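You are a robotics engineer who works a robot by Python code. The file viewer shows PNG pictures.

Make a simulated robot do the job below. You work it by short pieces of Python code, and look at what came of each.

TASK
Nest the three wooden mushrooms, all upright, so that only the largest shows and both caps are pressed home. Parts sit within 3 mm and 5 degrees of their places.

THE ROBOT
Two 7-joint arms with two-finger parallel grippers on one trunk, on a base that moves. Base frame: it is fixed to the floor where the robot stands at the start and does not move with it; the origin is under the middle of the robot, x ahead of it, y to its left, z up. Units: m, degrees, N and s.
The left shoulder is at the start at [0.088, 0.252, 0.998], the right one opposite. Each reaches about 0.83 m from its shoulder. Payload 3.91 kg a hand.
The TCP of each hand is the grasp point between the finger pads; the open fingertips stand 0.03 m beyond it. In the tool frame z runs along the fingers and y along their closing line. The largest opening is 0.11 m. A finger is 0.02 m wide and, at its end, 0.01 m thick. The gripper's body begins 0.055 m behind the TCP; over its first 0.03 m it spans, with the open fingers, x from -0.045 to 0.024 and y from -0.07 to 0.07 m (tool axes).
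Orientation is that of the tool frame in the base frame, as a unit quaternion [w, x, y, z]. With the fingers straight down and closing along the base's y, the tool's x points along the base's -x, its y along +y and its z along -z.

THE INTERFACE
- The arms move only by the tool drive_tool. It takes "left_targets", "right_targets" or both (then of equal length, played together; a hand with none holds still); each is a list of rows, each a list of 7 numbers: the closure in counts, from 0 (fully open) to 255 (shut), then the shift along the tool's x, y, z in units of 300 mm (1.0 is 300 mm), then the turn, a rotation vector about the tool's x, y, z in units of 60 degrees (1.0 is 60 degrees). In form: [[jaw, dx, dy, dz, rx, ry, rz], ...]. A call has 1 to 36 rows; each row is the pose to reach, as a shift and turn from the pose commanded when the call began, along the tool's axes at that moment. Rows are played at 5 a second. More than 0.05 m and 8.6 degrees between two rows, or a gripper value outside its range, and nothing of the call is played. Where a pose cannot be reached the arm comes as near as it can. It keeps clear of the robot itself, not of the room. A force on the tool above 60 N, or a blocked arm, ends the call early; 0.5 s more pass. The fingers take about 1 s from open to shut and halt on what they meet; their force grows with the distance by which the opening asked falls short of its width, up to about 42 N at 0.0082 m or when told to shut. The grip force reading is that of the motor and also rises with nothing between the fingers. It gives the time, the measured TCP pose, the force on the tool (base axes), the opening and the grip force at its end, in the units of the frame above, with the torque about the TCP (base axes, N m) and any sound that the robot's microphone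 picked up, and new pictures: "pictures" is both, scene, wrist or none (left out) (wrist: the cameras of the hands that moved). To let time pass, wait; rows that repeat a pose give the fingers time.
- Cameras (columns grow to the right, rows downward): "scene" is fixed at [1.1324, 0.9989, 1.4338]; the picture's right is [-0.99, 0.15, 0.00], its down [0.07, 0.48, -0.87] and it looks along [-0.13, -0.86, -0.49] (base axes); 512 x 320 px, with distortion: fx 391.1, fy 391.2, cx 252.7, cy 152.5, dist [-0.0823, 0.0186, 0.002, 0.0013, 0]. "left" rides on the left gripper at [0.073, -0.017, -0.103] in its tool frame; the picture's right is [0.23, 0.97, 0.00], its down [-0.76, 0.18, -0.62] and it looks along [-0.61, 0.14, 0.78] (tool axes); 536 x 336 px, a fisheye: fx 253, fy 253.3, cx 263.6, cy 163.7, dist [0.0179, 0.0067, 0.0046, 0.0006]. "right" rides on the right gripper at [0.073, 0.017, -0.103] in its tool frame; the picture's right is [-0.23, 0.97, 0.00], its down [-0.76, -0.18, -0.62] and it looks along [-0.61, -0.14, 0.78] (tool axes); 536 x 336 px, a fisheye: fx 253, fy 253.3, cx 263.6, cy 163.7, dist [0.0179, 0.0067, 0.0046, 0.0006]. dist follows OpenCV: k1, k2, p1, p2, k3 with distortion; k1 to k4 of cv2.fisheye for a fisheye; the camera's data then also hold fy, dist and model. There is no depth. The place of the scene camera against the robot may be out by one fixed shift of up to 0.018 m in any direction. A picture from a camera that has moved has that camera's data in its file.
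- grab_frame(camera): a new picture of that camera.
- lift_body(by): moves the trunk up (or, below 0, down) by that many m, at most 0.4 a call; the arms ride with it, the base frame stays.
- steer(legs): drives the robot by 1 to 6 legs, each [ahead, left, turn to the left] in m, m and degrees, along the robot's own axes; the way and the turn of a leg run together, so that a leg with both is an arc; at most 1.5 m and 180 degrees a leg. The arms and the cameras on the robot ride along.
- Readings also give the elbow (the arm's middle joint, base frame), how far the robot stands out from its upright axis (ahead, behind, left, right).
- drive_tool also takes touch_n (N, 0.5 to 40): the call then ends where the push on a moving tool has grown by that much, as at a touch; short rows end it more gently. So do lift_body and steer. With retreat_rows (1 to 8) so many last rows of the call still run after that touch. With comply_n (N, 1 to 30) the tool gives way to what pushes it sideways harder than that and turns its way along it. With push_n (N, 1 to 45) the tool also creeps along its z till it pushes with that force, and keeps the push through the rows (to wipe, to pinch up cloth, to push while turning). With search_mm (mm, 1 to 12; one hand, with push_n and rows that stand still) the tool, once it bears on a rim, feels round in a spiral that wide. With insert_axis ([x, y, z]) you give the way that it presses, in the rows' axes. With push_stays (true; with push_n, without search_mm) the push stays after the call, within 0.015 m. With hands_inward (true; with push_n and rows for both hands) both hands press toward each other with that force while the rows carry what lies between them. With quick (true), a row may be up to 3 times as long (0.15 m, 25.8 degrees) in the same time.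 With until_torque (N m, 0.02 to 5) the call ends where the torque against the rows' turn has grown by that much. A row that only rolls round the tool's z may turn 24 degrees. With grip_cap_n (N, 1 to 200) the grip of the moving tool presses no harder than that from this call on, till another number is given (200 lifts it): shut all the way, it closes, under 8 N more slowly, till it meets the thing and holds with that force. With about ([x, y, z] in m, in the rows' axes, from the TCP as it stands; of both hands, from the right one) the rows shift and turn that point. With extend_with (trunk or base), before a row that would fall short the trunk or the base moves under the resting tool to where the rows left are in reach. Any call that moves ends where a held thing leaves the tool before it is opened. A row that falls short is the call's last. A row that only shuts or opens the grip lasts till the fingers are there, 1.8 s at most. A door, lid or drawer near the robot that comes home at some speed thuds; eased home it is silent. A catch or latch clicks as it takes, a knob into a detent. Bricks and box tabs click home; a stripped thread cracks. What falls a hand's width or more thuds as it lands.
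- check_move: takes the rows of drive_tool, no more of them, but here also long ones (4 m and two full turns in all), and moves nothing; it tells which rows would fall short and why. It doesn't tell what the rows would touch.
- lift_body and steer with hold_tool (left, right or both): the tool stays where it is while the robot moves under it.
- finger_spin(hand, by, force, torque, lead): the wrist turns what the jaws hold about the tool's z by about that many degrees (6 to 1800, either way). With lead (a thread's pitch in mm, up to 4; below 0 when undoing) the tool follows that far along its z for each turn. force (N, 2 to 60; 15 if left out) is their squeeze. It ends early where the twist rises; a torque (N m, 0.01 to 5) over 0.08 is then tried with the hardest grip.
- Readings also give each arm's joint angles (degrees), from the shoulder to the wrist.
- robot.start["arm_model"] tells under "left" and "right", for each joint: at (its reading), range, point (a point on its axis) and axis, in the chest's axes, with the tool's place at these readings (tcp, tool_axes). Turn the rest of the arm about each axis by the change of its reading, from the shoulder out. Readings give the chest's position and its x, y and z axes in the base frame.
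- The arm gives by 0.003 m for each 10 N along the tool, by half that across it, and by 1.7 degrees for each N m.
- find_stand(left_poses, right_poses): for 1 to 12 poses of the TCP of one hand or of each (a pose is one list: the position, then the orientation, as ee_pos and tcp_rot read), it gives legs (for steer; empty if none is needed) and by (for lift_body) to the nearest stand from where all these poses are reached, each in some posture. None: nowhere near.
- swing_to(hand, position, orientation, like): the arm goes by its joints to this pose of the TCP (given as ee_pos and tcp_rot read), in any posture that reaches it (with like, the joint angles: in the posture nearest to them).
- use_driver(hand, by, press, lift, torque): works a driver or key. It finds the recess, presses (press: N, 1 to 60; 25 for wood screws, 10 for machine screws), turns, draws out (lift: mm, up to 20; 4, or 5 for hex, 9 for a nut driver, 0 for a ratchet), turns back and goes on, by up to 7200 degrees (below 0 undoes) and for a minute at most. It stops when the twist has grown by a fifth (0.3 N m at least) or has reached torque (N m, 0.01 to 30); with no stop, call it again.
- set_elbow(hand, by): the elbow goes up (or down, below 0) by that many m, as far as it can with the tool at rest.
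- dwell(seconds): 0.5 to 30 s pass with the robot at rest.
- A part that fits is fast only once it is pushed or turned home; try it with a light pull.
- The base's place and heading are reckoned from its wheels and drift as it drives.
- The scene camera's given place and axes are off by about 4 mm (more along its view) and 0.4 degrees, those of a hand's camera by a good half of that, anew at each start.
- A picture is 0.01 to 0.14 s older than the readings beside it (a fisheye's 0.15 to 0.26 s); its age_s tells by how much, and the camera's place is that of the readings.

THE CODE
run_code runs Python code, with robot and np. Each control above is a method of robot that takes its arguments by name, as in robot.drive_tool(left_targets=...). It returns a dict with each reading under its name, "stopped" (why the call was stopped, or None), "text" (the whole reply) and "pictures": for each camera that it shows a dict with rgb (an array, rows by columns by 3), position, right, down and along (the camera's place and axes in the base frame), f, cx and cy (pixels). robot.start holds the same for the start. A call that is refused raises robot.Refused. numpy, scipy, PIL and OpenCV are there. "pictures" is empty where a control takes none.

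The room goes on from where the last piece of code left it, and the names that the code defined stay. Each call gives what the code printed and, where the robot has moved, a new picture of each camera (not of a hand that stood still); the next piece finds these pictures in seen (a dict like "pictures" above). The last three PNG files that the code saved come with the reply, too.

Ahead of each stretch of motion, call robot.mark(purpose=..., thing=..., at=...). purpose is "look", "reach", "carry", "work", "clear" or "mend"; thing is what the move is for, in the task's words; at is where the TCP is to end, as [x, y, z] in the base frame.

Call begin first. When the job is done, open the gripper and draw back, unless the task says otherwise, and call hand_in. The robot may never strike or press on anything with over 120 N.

Request:
begin()

```text
The code runs in /workdir/runs/start0.
clock: 0.0
left_ee_pos: [0.497, 0.0447, 1.0646]
left_tcp_rot: [0.0, -0.001, 1.0, 0.001]
left_contact_force: [-0.2, -0.1, 0.1]
left_ft_torque: [-0.04, 0.01, 0.0]
left_gripper_width: 0.1098
left_finger_force: 0.0
left_joint angles: [145.0, 13.3, -70.9, 81.1, 106.5, -115.2, 74.8]
left_elbow: [0.3956, 0.2983, 1.1175]
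right_ee_pos: [0.3977, -0.3008, 0.9888]
right_tcp_rot: [-0.001, 0.0, 1.0, 0.0]
right_contact_force: [0.6, 0.3, -0.5]
right_ft_torque: [0.03, -0.04, 0.0]
right_gripper_width: 0.1099
right_finger_force: 0.1
right_joint angles: [134.5, 63.2, -64.5, 122.4, -67.2, 115.2, -114.8]
right_elbow: [0.256, -0.5389, 1.039]
trunk travel left (down, up): [-0.257, 0.257]
robot x, y, heading: [0.0007, 0.0026, 0.1]
stands out: [0.542, 0.321, 0.375, 0.611]
chest position: [0.0719, -0.0002, 1.0103]
chest axes: [[0.8108, 0.0, -0.5853], [0.0, 1.0, 0.0], [0.5853, 0.0, 0.8108]]
at 0 s; pictures: scene, right, left
```

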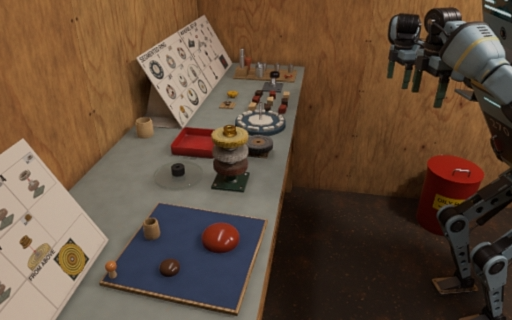

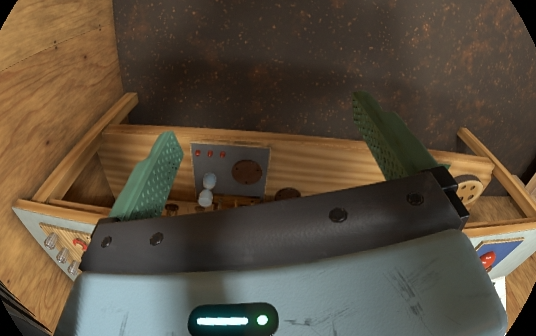

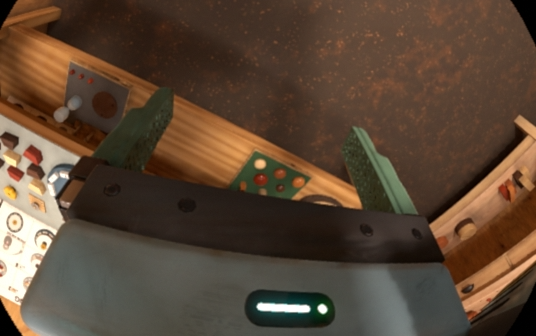

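```python
import cv2, json
from PIL import Image
print(robot.start.keys())
P=robot.start['pictures']
for k,v in P.items():
    print(k,{a:(b if a!='rgb' else b.shape) for a,b in v.items()})
print(robot.start['arm_model'])
def save(rgb,name,box=None,s=3):
    im=Image.fromarray(np.asarray(rgb).astype(np.uint8))
    if box: im=im.crop(box)
    im=im.resize((int(im.width*s),int(im.height*s)),Image.BICUBIC); im.save(name)
fr=[robot.grab_frame(camera='scene') for i in range(8)]
print(fr[0].keys())
sc=np.mean([f['pictures']['scene']['rgb'] for f in fr],axis=0)
save(sc,'a.png',s=3)
save(sc,'b.png',(80,190,280,320),7)
save(sc,'c.png',(0,130,130,320),6)
```

```text
dict_keys(['stopped', 'text', 'clock', 'left_ee_pos', 'left_tcp_rot', 'left_contact_force', 'left_ft_torque', 'left_gripper_width', 'left_finger_force', 'left_joint angles', 'left_elbow', 'right_ee_pos', 'right_tcp_rot', 'right_contact_force', 'right_ft_torque', 'right_gripper_width', 'right_finger_force', 'right_joint angles', 'right_elbow', 'trunk travel left (down, up)', 'robot x, y, heading', 'stands out', 'chest position', 'chest axes', 'pictures', 'arm_model'])
scene {'position': array([1.1324, 0.9989, 1.4338]), 'right': array([-0.989 ,  0.1478,  0.    ]), 'down': array([ 0.0719,  0.4811, -0.8737]), 'along': array([-0.1291, -0.8641, -0.4865]), 'f': 391.1, 'cx': 252.7, 'cy': 152.5, 'fy': 391.2, 'dist': array([-0.0823,  0.0186,  0.002 ,  0.0013,  0.    ]), 'model': 'radial', 'age_s': 0.124, 'rgb': (320, 512, 3)}
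right {'position': array([ 0.3255, -0.2834,  1.0934]), 'right': array([ 0.2268,  0.9739, -0.0015]), 'down': array([ 0.7623, -0.1766,  0.6227]), 'along': array([ 0.6062, -0.1424, -0.7825]), 'f': 253.0, 'cx': 263.6, 'cy': 163.7, 'fy': 253.3, 'dist': array([0.0179, 0.0067, 0.0046, 0.0006]), 'model': 'fisheye', 'age_s': 0.208, 'rgb': (336, 536, 3)}
left {'position': array([0.4238, 0.0258, 1.1666]), 'right': array([-2.288e-01,  9.735e-01,  4.000e-04]), 'down': array([0.7615, 0.1788, 0.623 ]), 'along': array([ 0.6063,  0.1429, -0.7822]), 'f': 253.0, 'cx': 263.6, 'cy': 163.7, 'fy': 253.3, 'dist': array([0.0179, 0.0067, 0.0046, 0.0006]), 'model': 'fisheye', 'age_s': 0.23, 'rgb': (336, 536, 3)}
{'left': {'at': [145.01, 13.31, -70.91, 81.14, 106.55, -115.17, 74.81], 'range': [[-66.0, 170.0], [-23.0, 147.0], [-147.0, 147.0], [2.0, 144.0], [-164.0, 164.0], [-115.0, 115.0], [-172.0, 172.0]], 'point': [[0.02, 0.182, 0.0], [0.02, 0.252, 0.0], [0.0757, 0.275, 0.0796], [0.2014, 0.3011, 0.2763], [0.2131, 0.2263, 0.3459], [0.2015, 0.0439, 0.447], [0.2337, 0.0439, 0.4024]], 'axis': [[0.0, -1.0, 0.0], [-0.8193, 0.0, 0.5734], [-0.558, -0.2303, -0.7973], [0.8174, -0.3183, -0.4801], [0.0556, 0.8731, -0.4843], [-0.7824, -0.2632, -0.5644], [-0.585, 0.0, 0.811]], 'slides': [False, False, False, False, False, False, False], 'tcp': [0.3127, 0.0439, 0.2929], 'tool_axes': [[-0.811, -0.0013, -0.585], [-0.001, 1.0, -0.0008], [0.585, 0.0, -0.811]]}, 'right': {'at': [134.5, 63.23, -64.53, 122.39, -67.22, 115.16, -114.78], 'range': [[-66.0, 170.0], [-23.0, 147.0], [-147.0, 147.0], [2.0, 144.0], [-164.0, 164.0], [-115.0, 115.0], [-172.0, 172.0]], 'point': [[0.02, -0.182, 0.0], [0.02, -0.252, 0.0], [0.0521, -0.3411, 0.0315], [0.1351, -0.5369, 0.1312], [0.1534, -0.4723, 0.2089], [0.1657, -0.3006, 0.3274], [0.1979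, -0.3006, 0.2828]], 'axis': [[0.0, -1.0, 0.0], [0.7009, 0.0, -0.7132], [0.3212, -0.8928, 0.3157], [-0.9066, -0.1937, 0.3748], [0.0589, 0.8216, 0.567], [-0.7362, 0.4194, -0.5312], [0.5852, 0.0001, -0.8109]], 'slides': [False, False, False, False, False, False, False], 'tcp': [0.2769, -0.3006, 0.1733], 'tool_axes': [[-0.8109, 0.0002, -0.5852], [0.0001, 1.0, 0.0002], [0.5852, 0.0001, -0.8109]]}}
dict_keys(['stopped', 'text', 'taken', 'pictures'])
at 0 s; pictures: a.png, b.png, c.png
```

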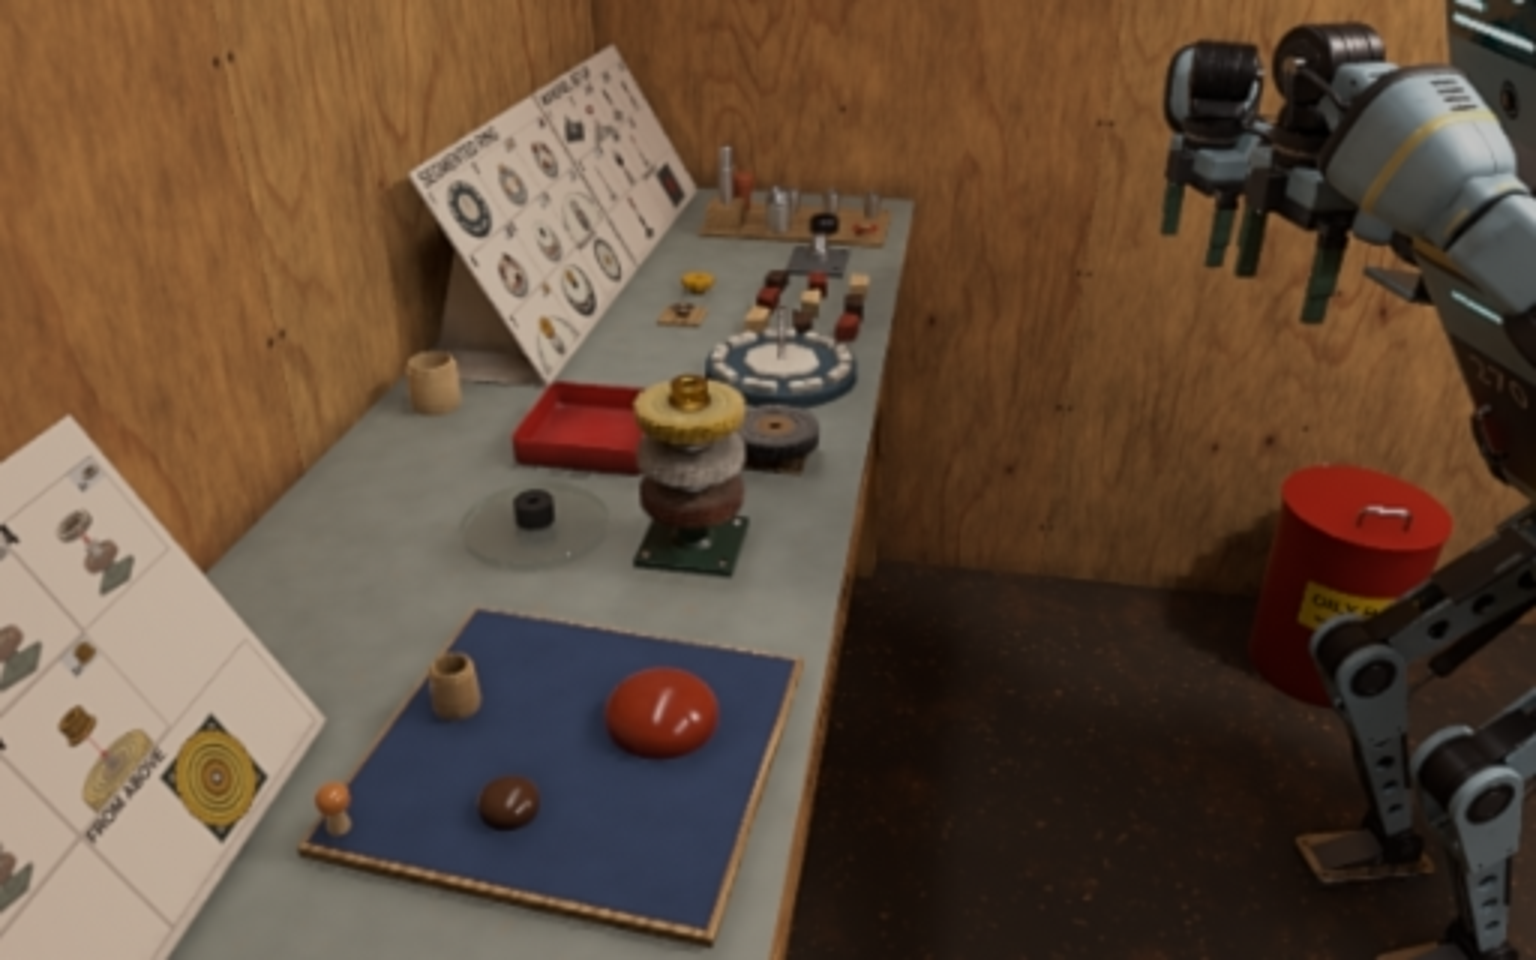

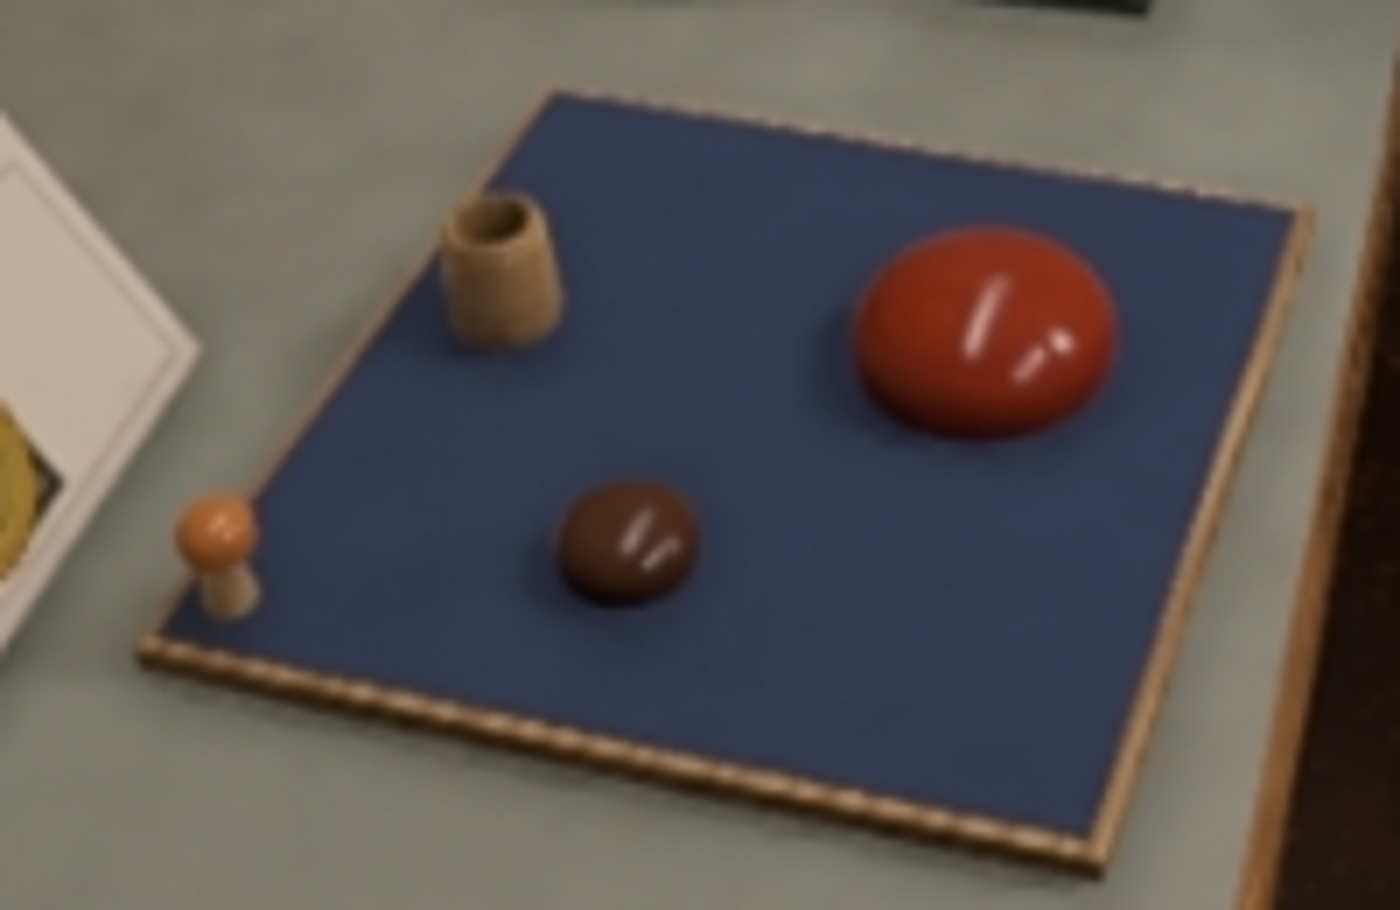

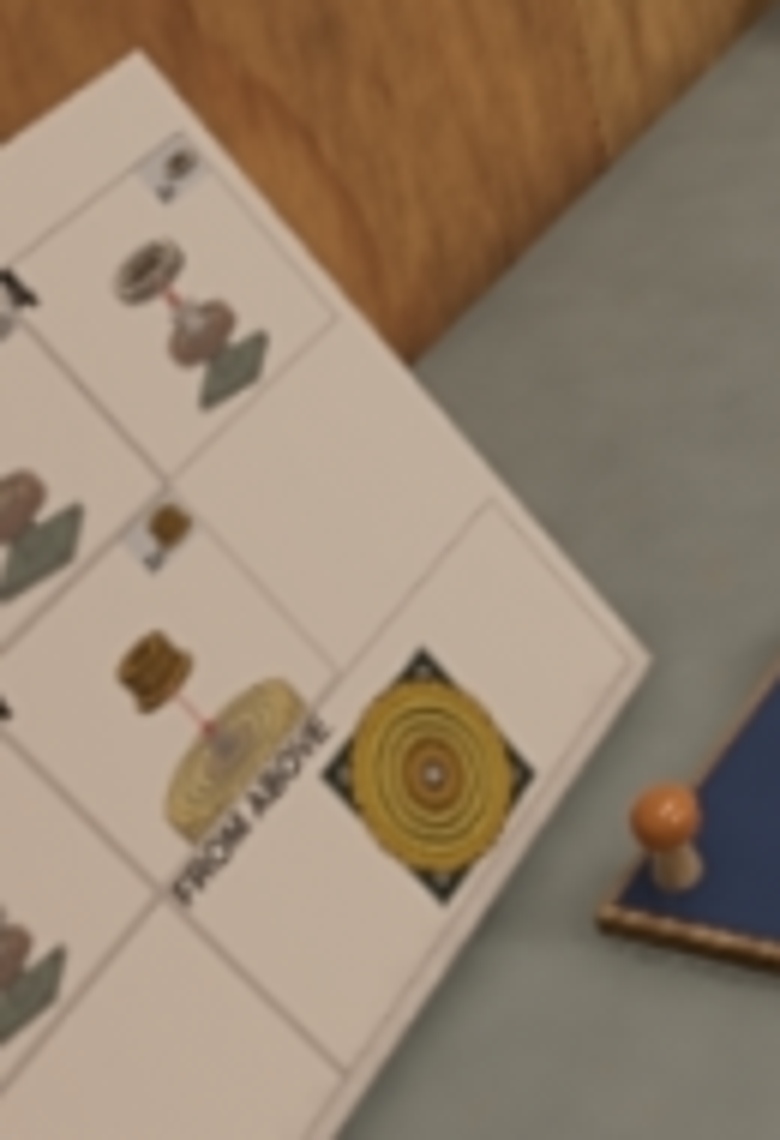

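```python
def avg(cam,n=6):
    fr=[robot.grab_frame(camera=cam)['pictures'][cam] for i in range(n)]
    d=dict(fr[-1]); d['rgb']=np.mean([f['rgb'] for f in fr],axis=0); return d
S0=avg('scene',12); R0=avg('right'); L0=avg('left')
save(R0['rgb'],'a.png',s=3); save(L0['rgb'],'b.png',s=3); save(S0['rgb'],'c.png',(120,90,320,215),7)
```

```text
at 0 s; pictures: a.png, b.png, c.png
```

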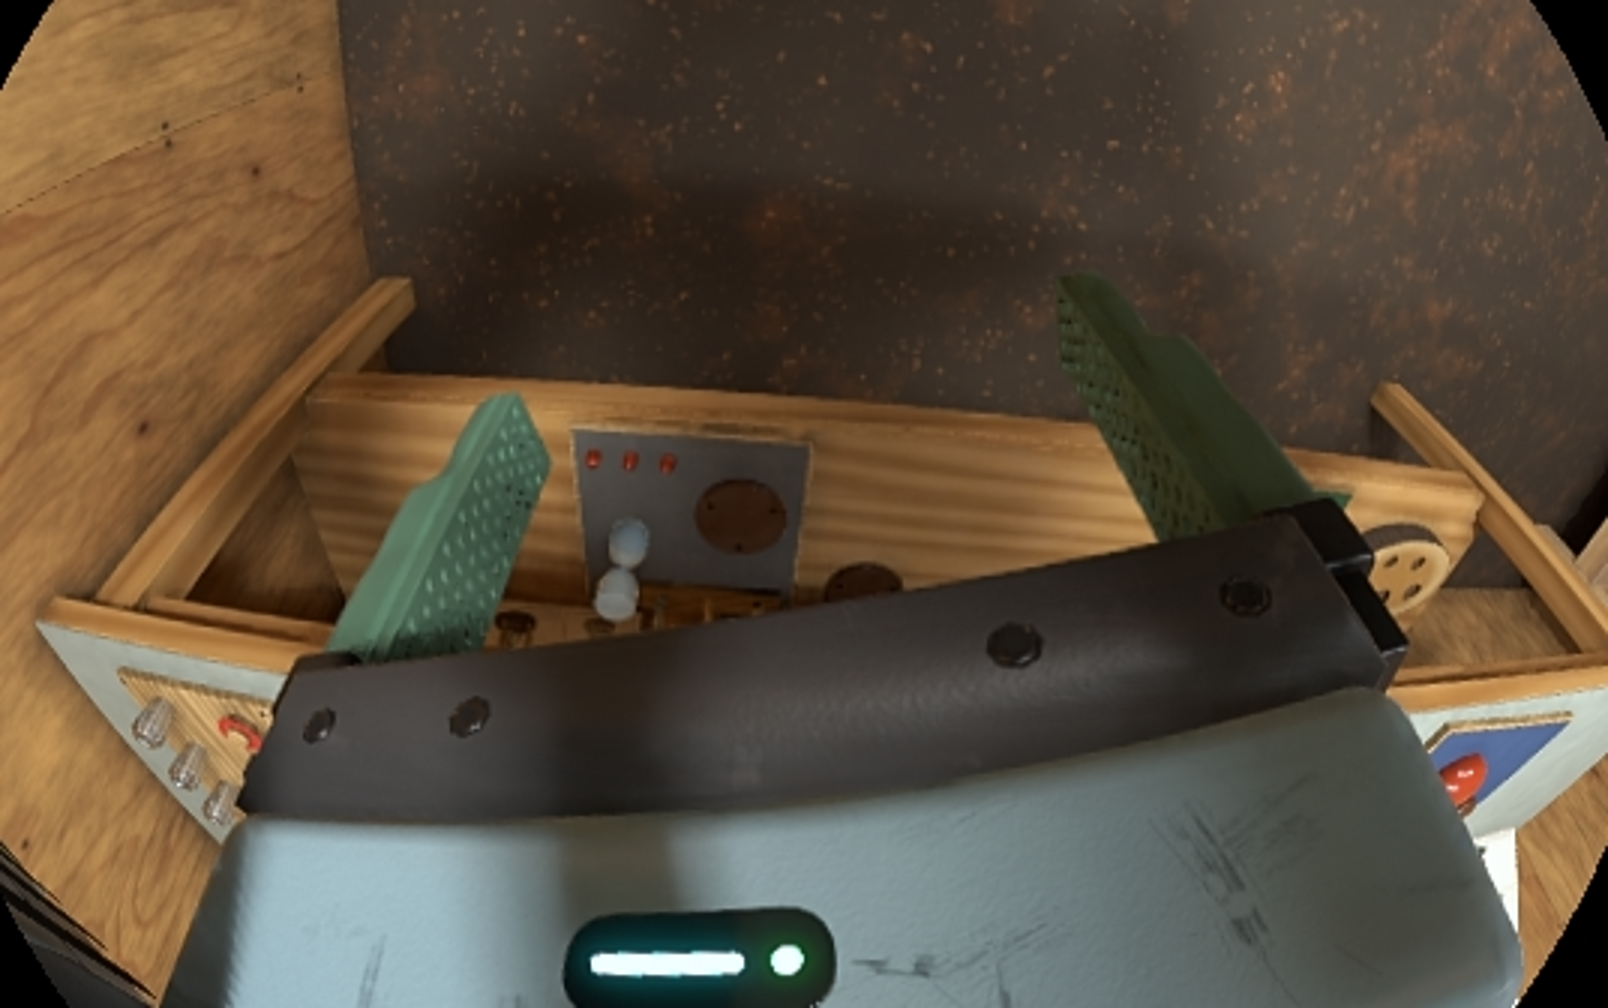

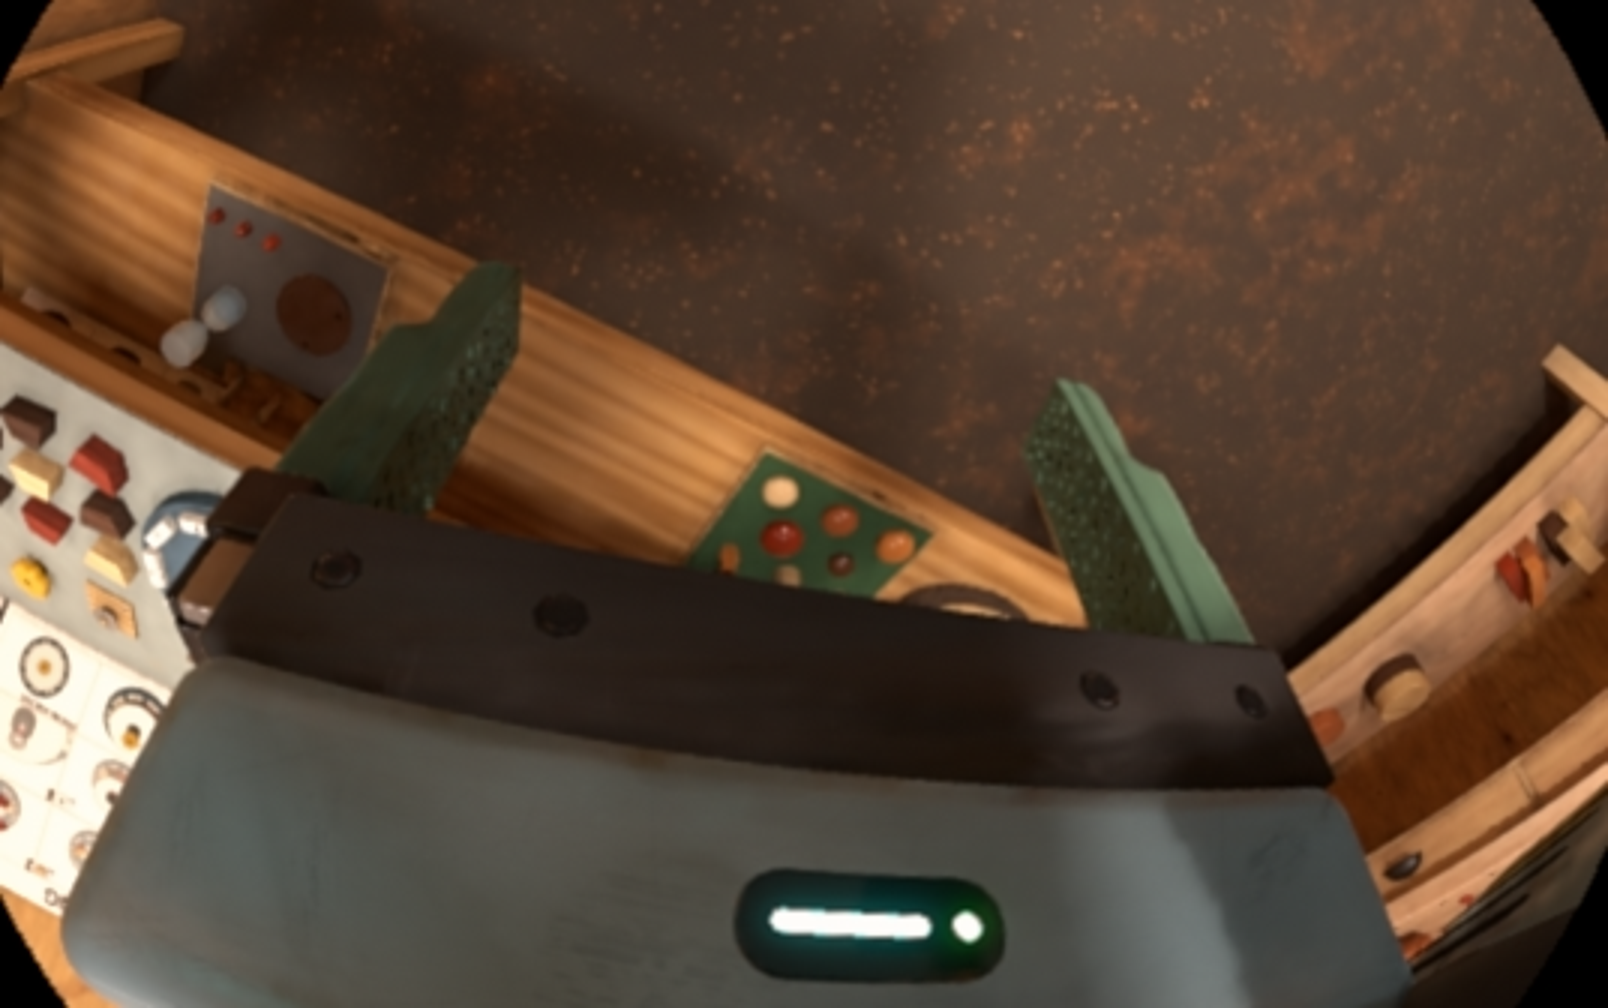

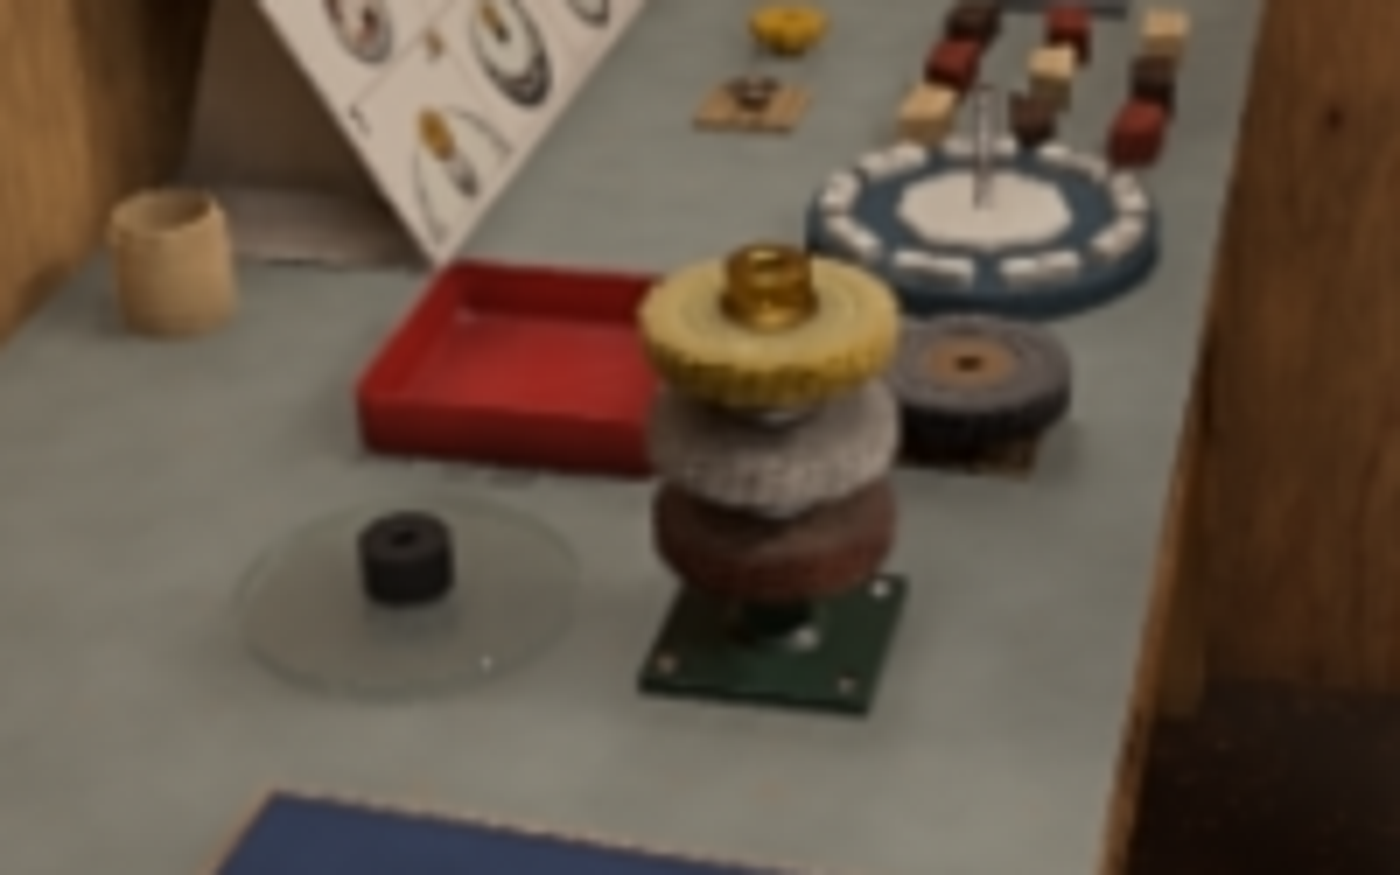

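```python
from scipy.spatial.transform import Rotation as Rot, Slerp
from scipy.optimize import least_squares
np.set_printoptions(precision=4,suppress=True,linewidth=160)
def KK(c): return np.array([[c['f'],0,c['cx']],[0,c['fy'],c['cy']],[0,0,1.]])
def RR(c): return np.array([c['right'],c['down'],c['along']]).T
def ray(c,uv):
    p=np.array(uv,float).reshape(-1,1,2)
    if c['model']=='fisheye':
        x=(p[:,0,0]-c['cx'])/c['f']; y=(p[:,0,1]-c['cy'])/c['fy']; td=np.hypot(x,y); t=td.copy(); k=c['dist']
        for i in range(30): t=td/(1+k[0]*t**2+k[1]*t**4+k[2]*t**6+k[3]*t**8)
        d=np.stack([np.sin(t)*x/np.maximum(td,1e-9),np.sin(t)*y/np.maximum(td,1e-9),np.cos(t)],1)
    else:
        n=cv2.undistortPoints(p,KK(c),np.array(c['dist']))[:,0]; d=np.c_[n,np.ones(len(n))]
    d=d@RR(c).T; d/=np.linalg.norm(d,axis=1)[:,None]
    return d[0] if np.ndim(uv)==1 else d
def proj(c,X):
    X=np.array(X,float); q=(X.reshape(-1,3)-c['position'])@RR(c)
    if c['model']=='fisheye':
        r=np.hypot(q[:,0],q[:,1]); t=np.arctan2(r,q[:,2]); k=c['dist']; td=t*(1+k[0]*t**2+k[1]*t**4+k[2]*t**6+k[3]*t**8)
        uv=np.stack([c['cx']+c['f']*td*q[:,0]/np.maximum(r,1e-12),c['cy']+c['fy']*td*q[:,1]/np.maximum(r,1e-12)],1)
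    else:
        uv=cv2.projectPoints(q,np.zeros(3),np.zeros(3),KK(c),np.array(c['dist']))[0][:,0]
    return uv[0] if X.ndim==1 else uv
def onz(c,uv,z):
    d=ray(c,uv); t=(z-c['position'][2])/d[...,2]; return c['position']+d*np.asarray(t)[...,None]
def tri(*obs):
    A=np.zeros((3,3));b=np.zeros(3)
    for c,uv in obs:
        d=ray(c,uv);M=np.eye(3)-np.outer(d,d);A+=M;b+=M@c['position']
    X=np.linalg.solve(A,b); return X,[np.round(proj(c,X)-uv,1) for c,uv in obs]
def px(x,y,s=3,o=(0,0)): return np.array([(x+.5)/s-.5+o[0],(y+.5)/s-.5+o[1]])
print('bench corner',tri((S0,px(912,201)),(R0,px(38,623))))
print('mat far-right',tri((S0,px(1312,208,7,(80,190))),(R0,px(1447,722))))
print('mat near-right',tri((S0,px(1105,855,7,(80,190))),(R0,px(1573,715))))
print('yellow',tri((S0,px(697,281)),(L0,px(31,578))))
print('red block',tri((S0,px(848,322)),(L0,px(97,464))))
print('red cap',tri((S0,px(663,712)),(R0,px(1463,778))))
```

```text
bench corner (array([ 0.5437, -1.0399,  0.8038]), [array([0. , 0.1]), array([-0.1,  0.2])])
mat far-right (array([0.9804, 0.2299, 0.8034]), [array([0.2, 0.2]), array([-0.1,  0.2])])
mat near-right (array([1.0889, 0.499 , 0.8062]), [array([-0.7, -0.5]), array([ 0.2, -0.4])])
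yellow (array([ 0.9805, -0.6349,  0.8183]), [array([0.2, 0.8]), array([-0.8,  0.7])])
red block (array([ 0.7935, -0.4439,  0.8189]), [array([0.3, 1. ]), array([-1.3,  1.2])])
red cap (array([1.1024, 0.3048, 0.8243]), [array([0.5, 0.6]), array([-0.2,  0.5])])
at 0 s; pictures: none, as the robot has not moved
```

```python
def ortho(c,xr,yr,z,res=0.001):
    xs=np.arange(xr[1],xr[0],-res); ys=np.arange(yr[1],yr[0],-res)
    X,Y=np.meshgrid(xs,ys,indexing='ij'); P=np.stack([X,Y,np.full_like(X,z)],-1).reshape(-1,3)
    uv=proj(c,P).reshape(len(xs),len(ys),2).astype(np.float32)
    return cv2.remap(np.asarray(c['rgb']).astype(np.uint8),uv[...,0],uv[...,1],cv2.INTER_CUBIC)
o=ortho(S0,(0.5,1.7),(-1.1,0.7),0.80,0.00125)
for x in np.arange(0.5,1.7,0.1):
    r=int((1.7-x)/.00125); cv2.line(o,(0,r),(15,r),(255,255,0)); cv2.putText(o,'%.1f'%x,(18,r),0,.4,(255,255,0))
for y in np.arange(-1.1,.7,0.1):
    r=int((.7-y)/.00125); cv2.line(o,(r,0),(r,15),(255,255,0)); cv2.putText(o,'%.1f'%y,(r,28),0,.4,(255,255,0))
save(o,'a.png',s=1)
b=lambda x,y:px(x,y,7,(80,190)); c_=lambda x,y:px(x,y,7,(120,90))
for n,uv,z in [('small base',b(232,598),.803),('mid base',b(508,313),.803),('brown',b(628,548),.812),('red',b(985,342),.815),('big base',c_(182,305),.80),('edge1',px(912,201),.8),('edge2',px(772,958),.8),('m1',b(552,92),.805),('m2',b(140,645),.805),('m3',b(1105,855),.805),('m4',b(1312,208),.805),('stack',c_(775,640),.805),('card',px(325,718),.8),('card2',px(547,386),.8),('back',px(210,572),.8),('back',px(400,382),.8)]:
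    X=onz(S0,uv,z); print(n,X,'mm/px',1000*((X-S0['position'])@S0['along'])/391)
save(S0['rgb'],'b.png',(125,108,165,145),24); save(S0['rgb'],'c.png',(95,208,195,285),14)
```

```text
small base [1.3424 0.368  0.803 ] mm/px 2.109892429329868
mid base [1.2667 0.2453 0.803 ] mm/px 2.405907440681944
brown [1.2203 0.3719 0.812 ] mm/px 2.1302911808954996
red [1.1042 0.2969 0.815 ] mm/px 2.3306804617889747
big base [ 1.3332 -0.3307  0.8   ] mm/px 3.660717495909497
edge1 [ 0.5396 -1.0544  0.8   ] mm/px 5.521972817121059
edge2 [1.0524 0.5176 0.8   ] mm/px 1.8786241837345985
m1 [1.2585 0.1196 0.805 ] mm/px 2.683896313478551
m2 [1.3667 0.3858 0.805 ] mm/px 2.05994319060813
m3 [1.0877 0.4995 0.805 ] mm/px 1.900786499383298
m4 [0.9811 0.2311 0.805 ] mm/px 2.5292075574859343
stack [1.0557 0.0417 0.805 ] mm/px 2.9231247287357363
card [1.3728 0.2448 0.8   ] mm/px 2.3757702817593223
card2 [ 1.1998 -0.3512  0.8   ] mm/px 3.750067725843253
back [1.5203 0.016  0.8   ] mm/px 2.83278534501223
back [ 1.3862 -0.3926  0.8   ] mm/px 3.779907121759845
at 0 s; pictures: a.png, b.png, c.png
```

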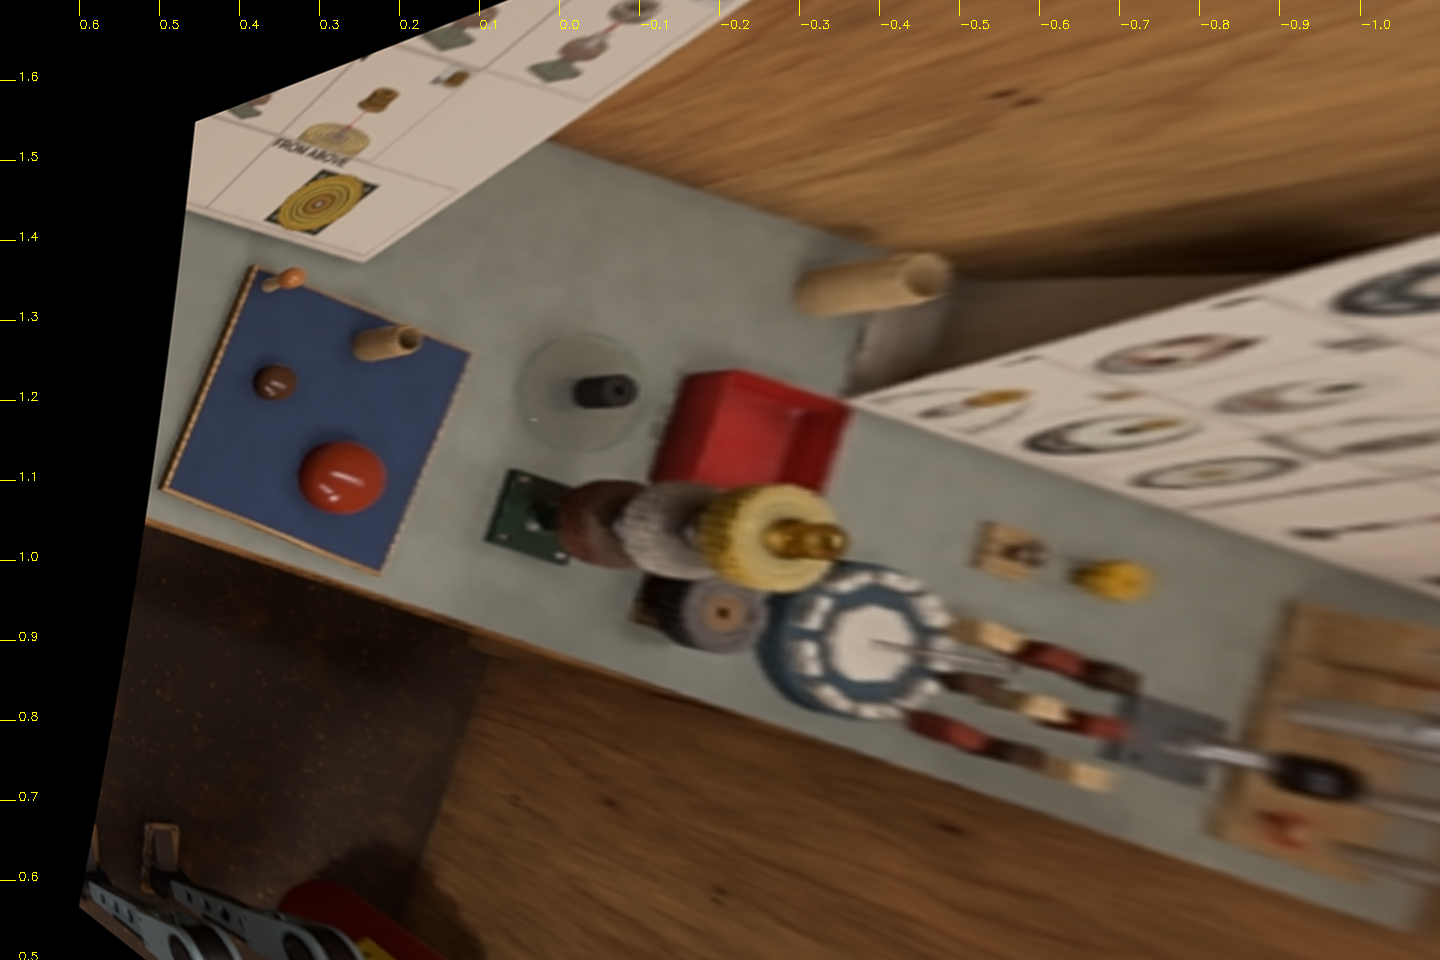

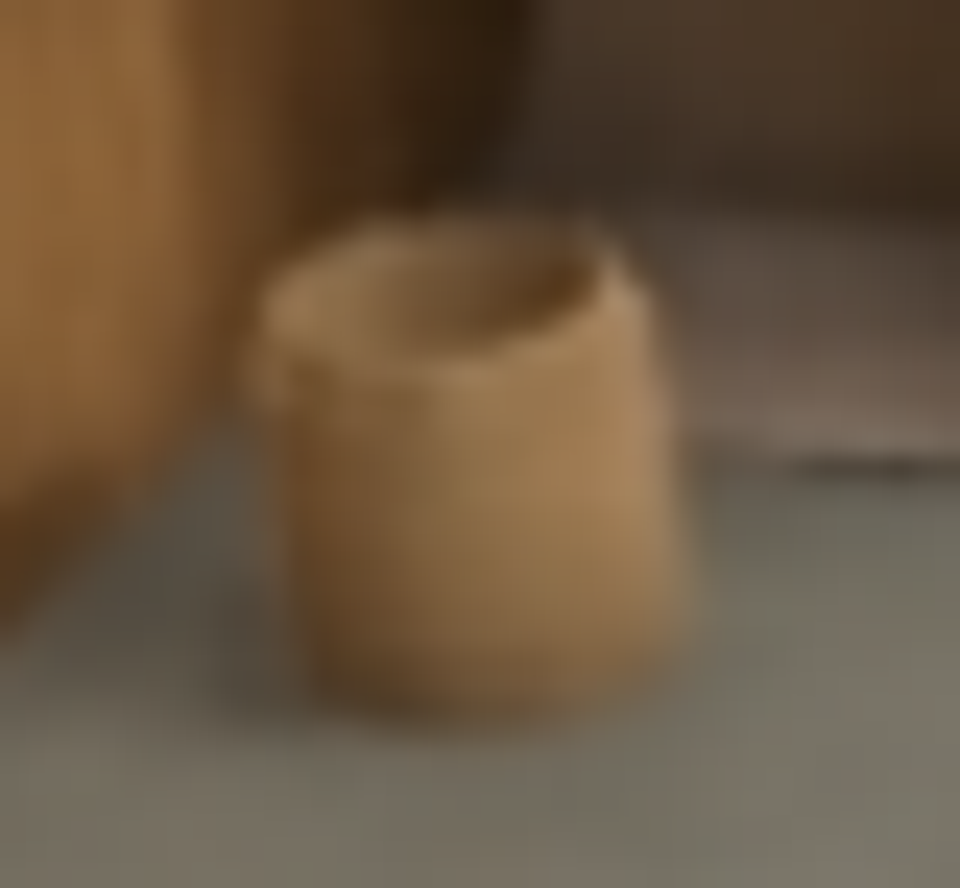

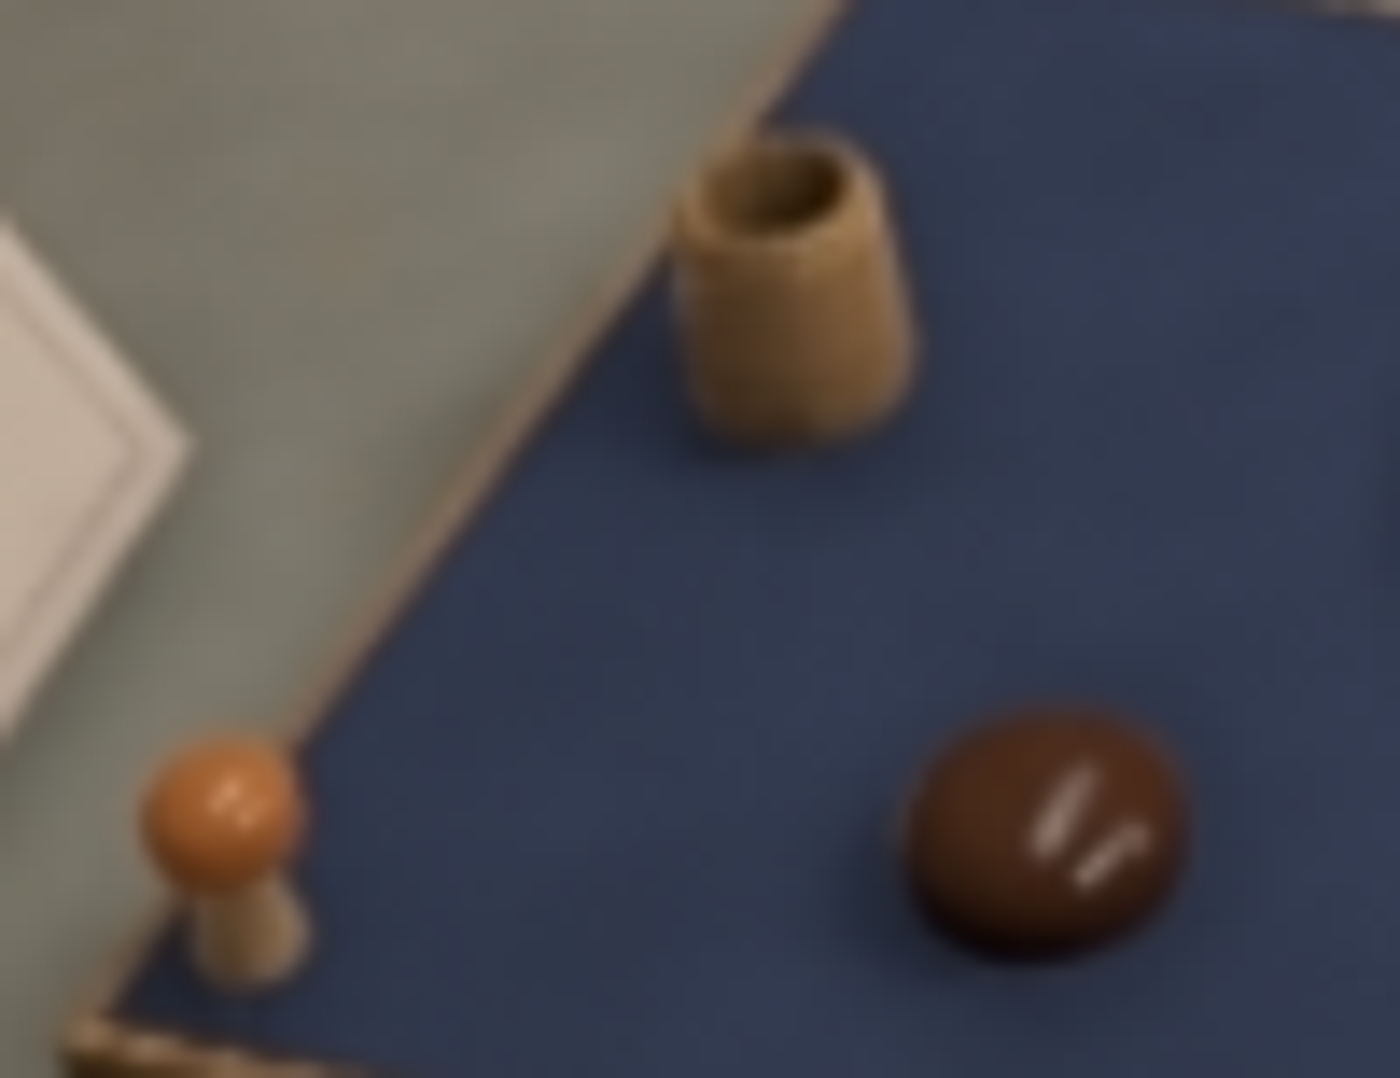

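```python
e1=onz(S0,px(912,201),.8); e2=onz(S0,px(772,958),.8)
U=(e2-e1)/np.linalg.norm(e2-e1); N=np.array([U[1],-U[0],0]); Z=np.array([0,0,1.]); HD=np.degrees(np.arctan2(N[1],N[0])); print(HD)
nu=lambda X:np.array([np.dot(X,N),np.dot(X,U),X[2]]); B=lambda n,u,z:n*N+u*U+z*Z
print('edge',nu(e1))
print('toe',onz(S0,px(1297,838),0.02),onz(S0,px(1318,878),0.02),onz(S0,px(1432,868),0.02))
def onplane(c,uv,nrm,d0):
    d=ray(c,uv); t=(d0-c['position']@nrm)/(d@nrm); return c['position']+t*d
for y in(-.1,-.15,-.2): print('knee',onplane(S0,px(1312,665),np.array([0,1.,0]),y),onplane(S0,px(1417,770),np.array([0,1.,0]),-y))
st=np.array([1.0557,0.0417,.8]); print('stack',nu(st),nu(onplane(S0,px(689,382),U,st@U)))
cc=onz(S0,px(547,386),.8); print('card2 bottom',nu(cc),'top',nu(onplane(S0,px(410,174),U,cc@U)),'far bottom',nu(onz(S0,px(698,190),.8)), 'foot',nu(onz(S0,px(462,382),.8)))
cc=onz(S0,px(325,718),.8); print('card1 bottom',nu(cc),'top',nu(onplane(S0,px(70,415),U,cc@U)),nu(onz(S0,px(178,958),.8)))
for n,X in dict(small=[1.3424,.368,.8],mid=[1.2667,.2453,.8],brown=[1.2203,.3719,.8],red=[1.1042,.2969,.8],big=[1.3332,-.3307,.8],back=[1.5203,.016,.8],back2=[1.3862,-.3926,.8]).items(): print(n,nu(X))
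R_DOWN=Rot.from_quat([0,1,0,0])
def ori(yaw,tilt=0): # yaw about base z; tilt>0: fingers lean ahead
    return Rot.from_euler('z',yaw,degrees=True)*Rot.from_euler('y',-tilt,degrees=True)*R_DOWN
def q(R): x=R.as_quat(); return [x[3],x[0],x[1],x[2]]
def fromq(w): return Rot.from_quat([w[1],w[2],w[3],w[0]])
print(ori(HD,40).as_matrix())
pose=lambda p,R:[float(a) for a in list(p)+q(R)]
for t in (0,30,45,60):
    try:
        r=robot.find_stand(right_poses=[pose(B(1.365,.098,.845),ori(HD,t)),pose(B(1.33,.098,.95),ori(HD,t))],left_poses=[pose(B(1.162,.766,.85),ori(HD)),pose(B(.958,.625,.835),ori(HD)),pose(B(1.05,.625,.98),ori(HD))])
        print(t,r['text'])
    except Exception as e: print(e)
```

```text
-18.065853669433626
edge [ 0.84  -0.835  0.8  ]
toe [ 0.0947 -0.1615  0.02  ] [ 0.1054 -0.0811  0.02  ] [-0.0837 -0.067   0.02  ]
knee [ 0.2146 -0.1     0.4353] [0.19   0.1    0.4291]
knee [ 0.1729 -0.15    0.3898] [0.2424 0.15   0.485 ]
knee [ 0.1311 -0.2     0.3444] [0.2948 0.2    0.5408]
stack [0.9907 0.367  0.8   ] [0.9884 0.367  0.9796]
card2 bottom [1.2495 0.0382 0.8   ] top [1.3956 0.0382 1.065 ] far bottom [ 1.2455 -0.8383  0.8   ] foot [1.3606 0.0442 0.8   ]
card1 bottom [1.2292 0.6585 0.8   ] top [1.3812 0.6585 1.061 ] [1.215 0.889 0.8  ]
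small [1.1621 0.7661 0.8   ]
mid [1.1282 0.626  0.8   ]
brown [1.0448 0.732  0.8   ]
red [0.9577 0.6247 0.8   ]
big [1.37  0.099 0.8  ]
back [1.4404 0.4867 0.8   ]
back2 [1.4396 0.0566 0.8   ]
[[-0.7283  0.3101  0.6111]
 [ 0.2376  0.9507 -0.1993]
 [-0.6428  0.     -0.766 ]]
0 legs: [[0.75, 0.075, 0.0]]
by: 0.1
30 legs: [[0.75, 0.15, 0.0]]
by: 0.0
45 legs: [[0.75, 0.15, 0.0]]
by: 0.0
60 legs: [[0.75, 0.15, 0.0]]
by: 0.0
at 0 s; pictures: scene
```

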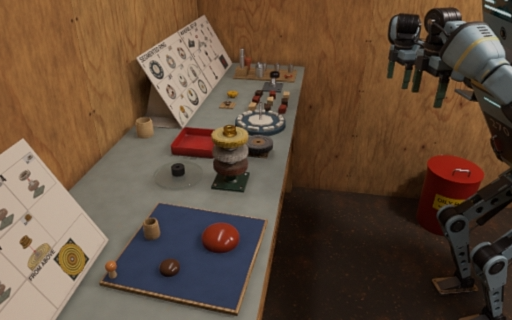

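```python
for a,b_ in [((572,429),(211,184)),((811,446),(394,262)),((617,597),(181,345)),((410,281),(181,28))]:
    X,e=tri((R0,px(*a)),(L0,px(*b_))); print(nu(X),e)
print('tray',[nu(onz(S0,c_(*p),.8)) for p in [(365,447),(655,477)]],nu(onz(S0,c_(455,262),.83)),nu(onz(S0,c_(360,388),.83)))
print('leg left',nu(onz(R0,px(1385,385),0)),'other furniture',nu(onz(L0,px(1558,347),0)),nu(onz(L0,px(1290,665),0.1)))
AM=robot.start['arm_model']
def fk(h,qd):
    m=AM[h]; T=np.eye(4); pts=[]
    for i in range(7):
        p=np.array(m['point'][i]); a=np.array(m['axis'][i]); a/=np.linalg.norm(a)
        pts.append(T[:3,:3]@p+T[:3,3])
        R=Rot.from_rotvec(a*np.radians(qd[i]-m['at'][i])).as_matrix(); A=np.eye(4); A[:3,:3]=R; A[:3,3]=p-R@p; T=T@A
    return T[:3,:3]@np.array(m['tcp'])+T[:3,3], T[:3,:3]@np.array(m['tool_axes']).T, np.array(pts)
st=robot.start; C=np.array(st['chest axes']).T; c0=np.array(st['chest position'])
p,R,pts=fk('right',AM['right']['at']); print(c0+C@p,C@R,c0+pts@C.T)
def ik(h,p,R,c0,C,q0):
    rg=np.array(AM[h]['range'])
    def f(x):
        pp,RR_,_=fk(h,x); return np.r_[(c0+C@pp-p)*1000,Rot.from_matrix((C@RR_)@R.as_matrix().T).as_rotvec()*300,(x-q0)*0.01]
    s=least_squares(f,np.clip(q0,rg[:,0]+.1,rg[:,1]-.1),bounds=(rg[:,0],rg[:,1])); return s.x,np.linalg.norm(s.fun[:6]),c0+fk(h,s.x)[2]@C.T
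Rh=Rot.from_euler('z',HD,degrees=True).as_matrix()
for n0,u0 in [(0.58,0.40),(0.60,0.42)]:
  for yaw,t in[(-50,42),(-40,45)]:
    R=ori(HD+yaw,t); p=B(1.37,.099,.838)-0.015*R.as_matrix()[:,2]
    x,e,pts=ik('right',p,R,B(n0,u0,0)+Rh@c0+[0,0,.06],Rh@C,np.array(AM['right']['at']))
    print(n0,u0,yaw,t,x.round(),round(e,1),nu(pts[3]),nu(pts[5]))
```

```text
[ 0.8986 -0.3854  0.367 ] [array([ 0.1, -0.7]), array([-0.4,  0.5])]
[ 0.8895 -0.1031  0.3739] [array([ 0.5, -2. ]), array([-1.2,  1.6])]
[ 1.0442 -0.317   0.4937] [array([ 0.1, -0.4]), array([-0.2,  0.3])]
[ 0.8595 -0.7438  0.03  ] [array([ 0.1, -0.7]), array([-0.4,  0.5])]
tray [array([1.2211, 0.2293, 0.8   ]), array([1.0773, 0.2342, 0.8   ])] [1.2211 0.0857 0.83  ] [1.2216 0.226  0.83  ]
leg left [0.8845 1.0739 0.    ] other furniture [-0.1533  1.9869  0.    ] [0.9312 2.059  0.1   ]
[ 0.3978 -0.3008  0.9887] [[-1.      0.0002 -0.0001]
 [ 0.0002  1.      0.0001]
 [ 0.0001  0.0001 -1.    ]] [[ 0.0881 -0.1822  0.9986]
 [ 0.0881 -0.2522  0.9986]
 [ 0.1326 -0.3413  1.0053]
 [ 0.2582 -0.5371  1.0376]
 [ 0.3185 -0.4725  1.0899]
 [ 0.3979 -0.3008  1.1788]
 [ 0.3979 -0.3008  1.1238]]
0.58 0.4 -50 42 [ 123.   14. -100.   41. -127.   74.  -94.] 0.0 [0.9971 0.094  1.036 ] [1.2818 0.2041 0.9904]
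0.58 0.4 -40 45 [ 121.   22.  -96.   54. -134.   71.  -96.] 0.0 [0.9874 0.0534 1.0303] [1.2589 0.1922 0.983 ]
0.6 0.42 -50 42 [ 122.   22.  -97.   53. -130.   78.  -91.] 0.0 [1.007  0.0709 1.0349] [1.2818 0.2041 0.9904]
0.6 0.42 -40 45 [ 120.   28.  -94.   63. -137.   74.  -94.] 0.0 [0.9948 0.0389 1.0272] [1.259  0.1922 0.983 ]
at 0 s; pictures: none, as the robot has not moved
```

```python
def leg(cur,D,hd):
    th=np.radians(hd-cur[2]); d=np.array(D[:2])-np.array(cur[:2]); a=-(np.radians(cur[2])+th/2)
    k=1 if abs(th)<1e-6 else (th/2)/np.sin(th/2)
    v=k*np.array([[np.cos(a),-np.sin(a)],[np.sin(a),np.cos(a)]])@d
    return [float(v[0]),float(v[1]),float(np.degrees(th))]
fl=lambda p:[float(a) for a in p]
robot.mark(purpose='reach',thing='stem of the largest mushroom',at=fl(B(1.365,.105,.85)))
r=robot.lift_body(by=0.08); print(r['text'])
r=robot.steer(legs=[leg(r['robot x, y, heading'],B(.60,.42,0),HD)]); print(r['text']); last=r
```

```text
clock: 1.6
left_ee_pos: [0.4968, 0.0447, 1.1439]
left_tcp_rot: [-0.002, -0.002, 1.0, 0.001]
left_contact_force: [-0.1, 0.2, -0.1]
left_ft_torque: [0.01, -0.01, 0.0]
left_gripper_width: 0.1098
left_finger_force: 0.1
left_joint angles: [141.5, 12.3, -72.1, 77.1, 105.9, -115.2, 71.6]
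left_elbow: [0.383, 0.2942, 1.196]
right_ee_pos: [0.3976, -0.3005, 1.0672]
right_tcp_rot: [-0.001, 0.0, 1.0, 0.0]
right_contact_force: [0.2, -0.4, 0.2]
right_ft_torque: [0.0, 0.0, 0.0]
right_gripper_width: 0.1099
right_finger_force: 0.1
right_joint angles: [131.6, 62.0, -66.6, 119.5, -68.3, 115.1, -116.6]
right_elbow: [0.2516, -0.5347, 1.1162]
trunk travel left (down, up): [-0.337, 0.177]
robot x, y, heading: [0.0007, 0.0026, 0.1]
stands out: [0.545, 0.309, 0.369, 0.607]
chest position: [0.0584, 0.0005, 1.0853]
chest axes: [[0.8525, 0.0, -0.5227], [0.0, 1.0, 0.0], [0.5227, 0.0, 0.8525]]
clock: 5.9
left_ee_pos: [1.183, 0.0921, 1.1442]
left_tcp_rot: [-0.001, 0.158, 0.988, 0.001]
left_contact_force: [0.6, -0.9, -0.2]
left_ft_torque: [-0.02, -0.03, 0.0]
left_gripper_width: 0.1098
left_finger_force: 0.0
left_joint angles: [141.6, 12.3, -72.1, 77.1, 106.0, -115.2, 71.6]
left_elbow: [1.1534, 0.3668, 1.1976]
right_ee_pos: [0.9821, -0.2046, 1.0691]
right_tcp_rot: [0.001, 0.157, 0.988, 0.0]
right_contact_force: [0.0, 0.4, 0.2]
right_ft_torque: [0.01, -0.01, 0.06]
right_gripper_width: 0.1099
right_finger_force: 0.1
right_joint angles: [131.7, 62.0, -66.5, 119.5, -68.2, 115.2, -116.6]
right_elbow: [0.7676, -0.3812, 1.1198]
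trunk travel left (down, up): [-0.338, 0.177]
robot x, y, heading: [0.695, 0.2067, -18.1]
stands out: [0.545, 0.309, 0.37, 0.607]
chest position: [0.7524, 0.1867, 1.0845]
chest axes: [[0.81, -0.2657, -0.5228], [0.3116, 0.9502, -0.0001], [0.4968, -0.1628, 0.8525]]
at 6 s; pictures: scene, right, left
```

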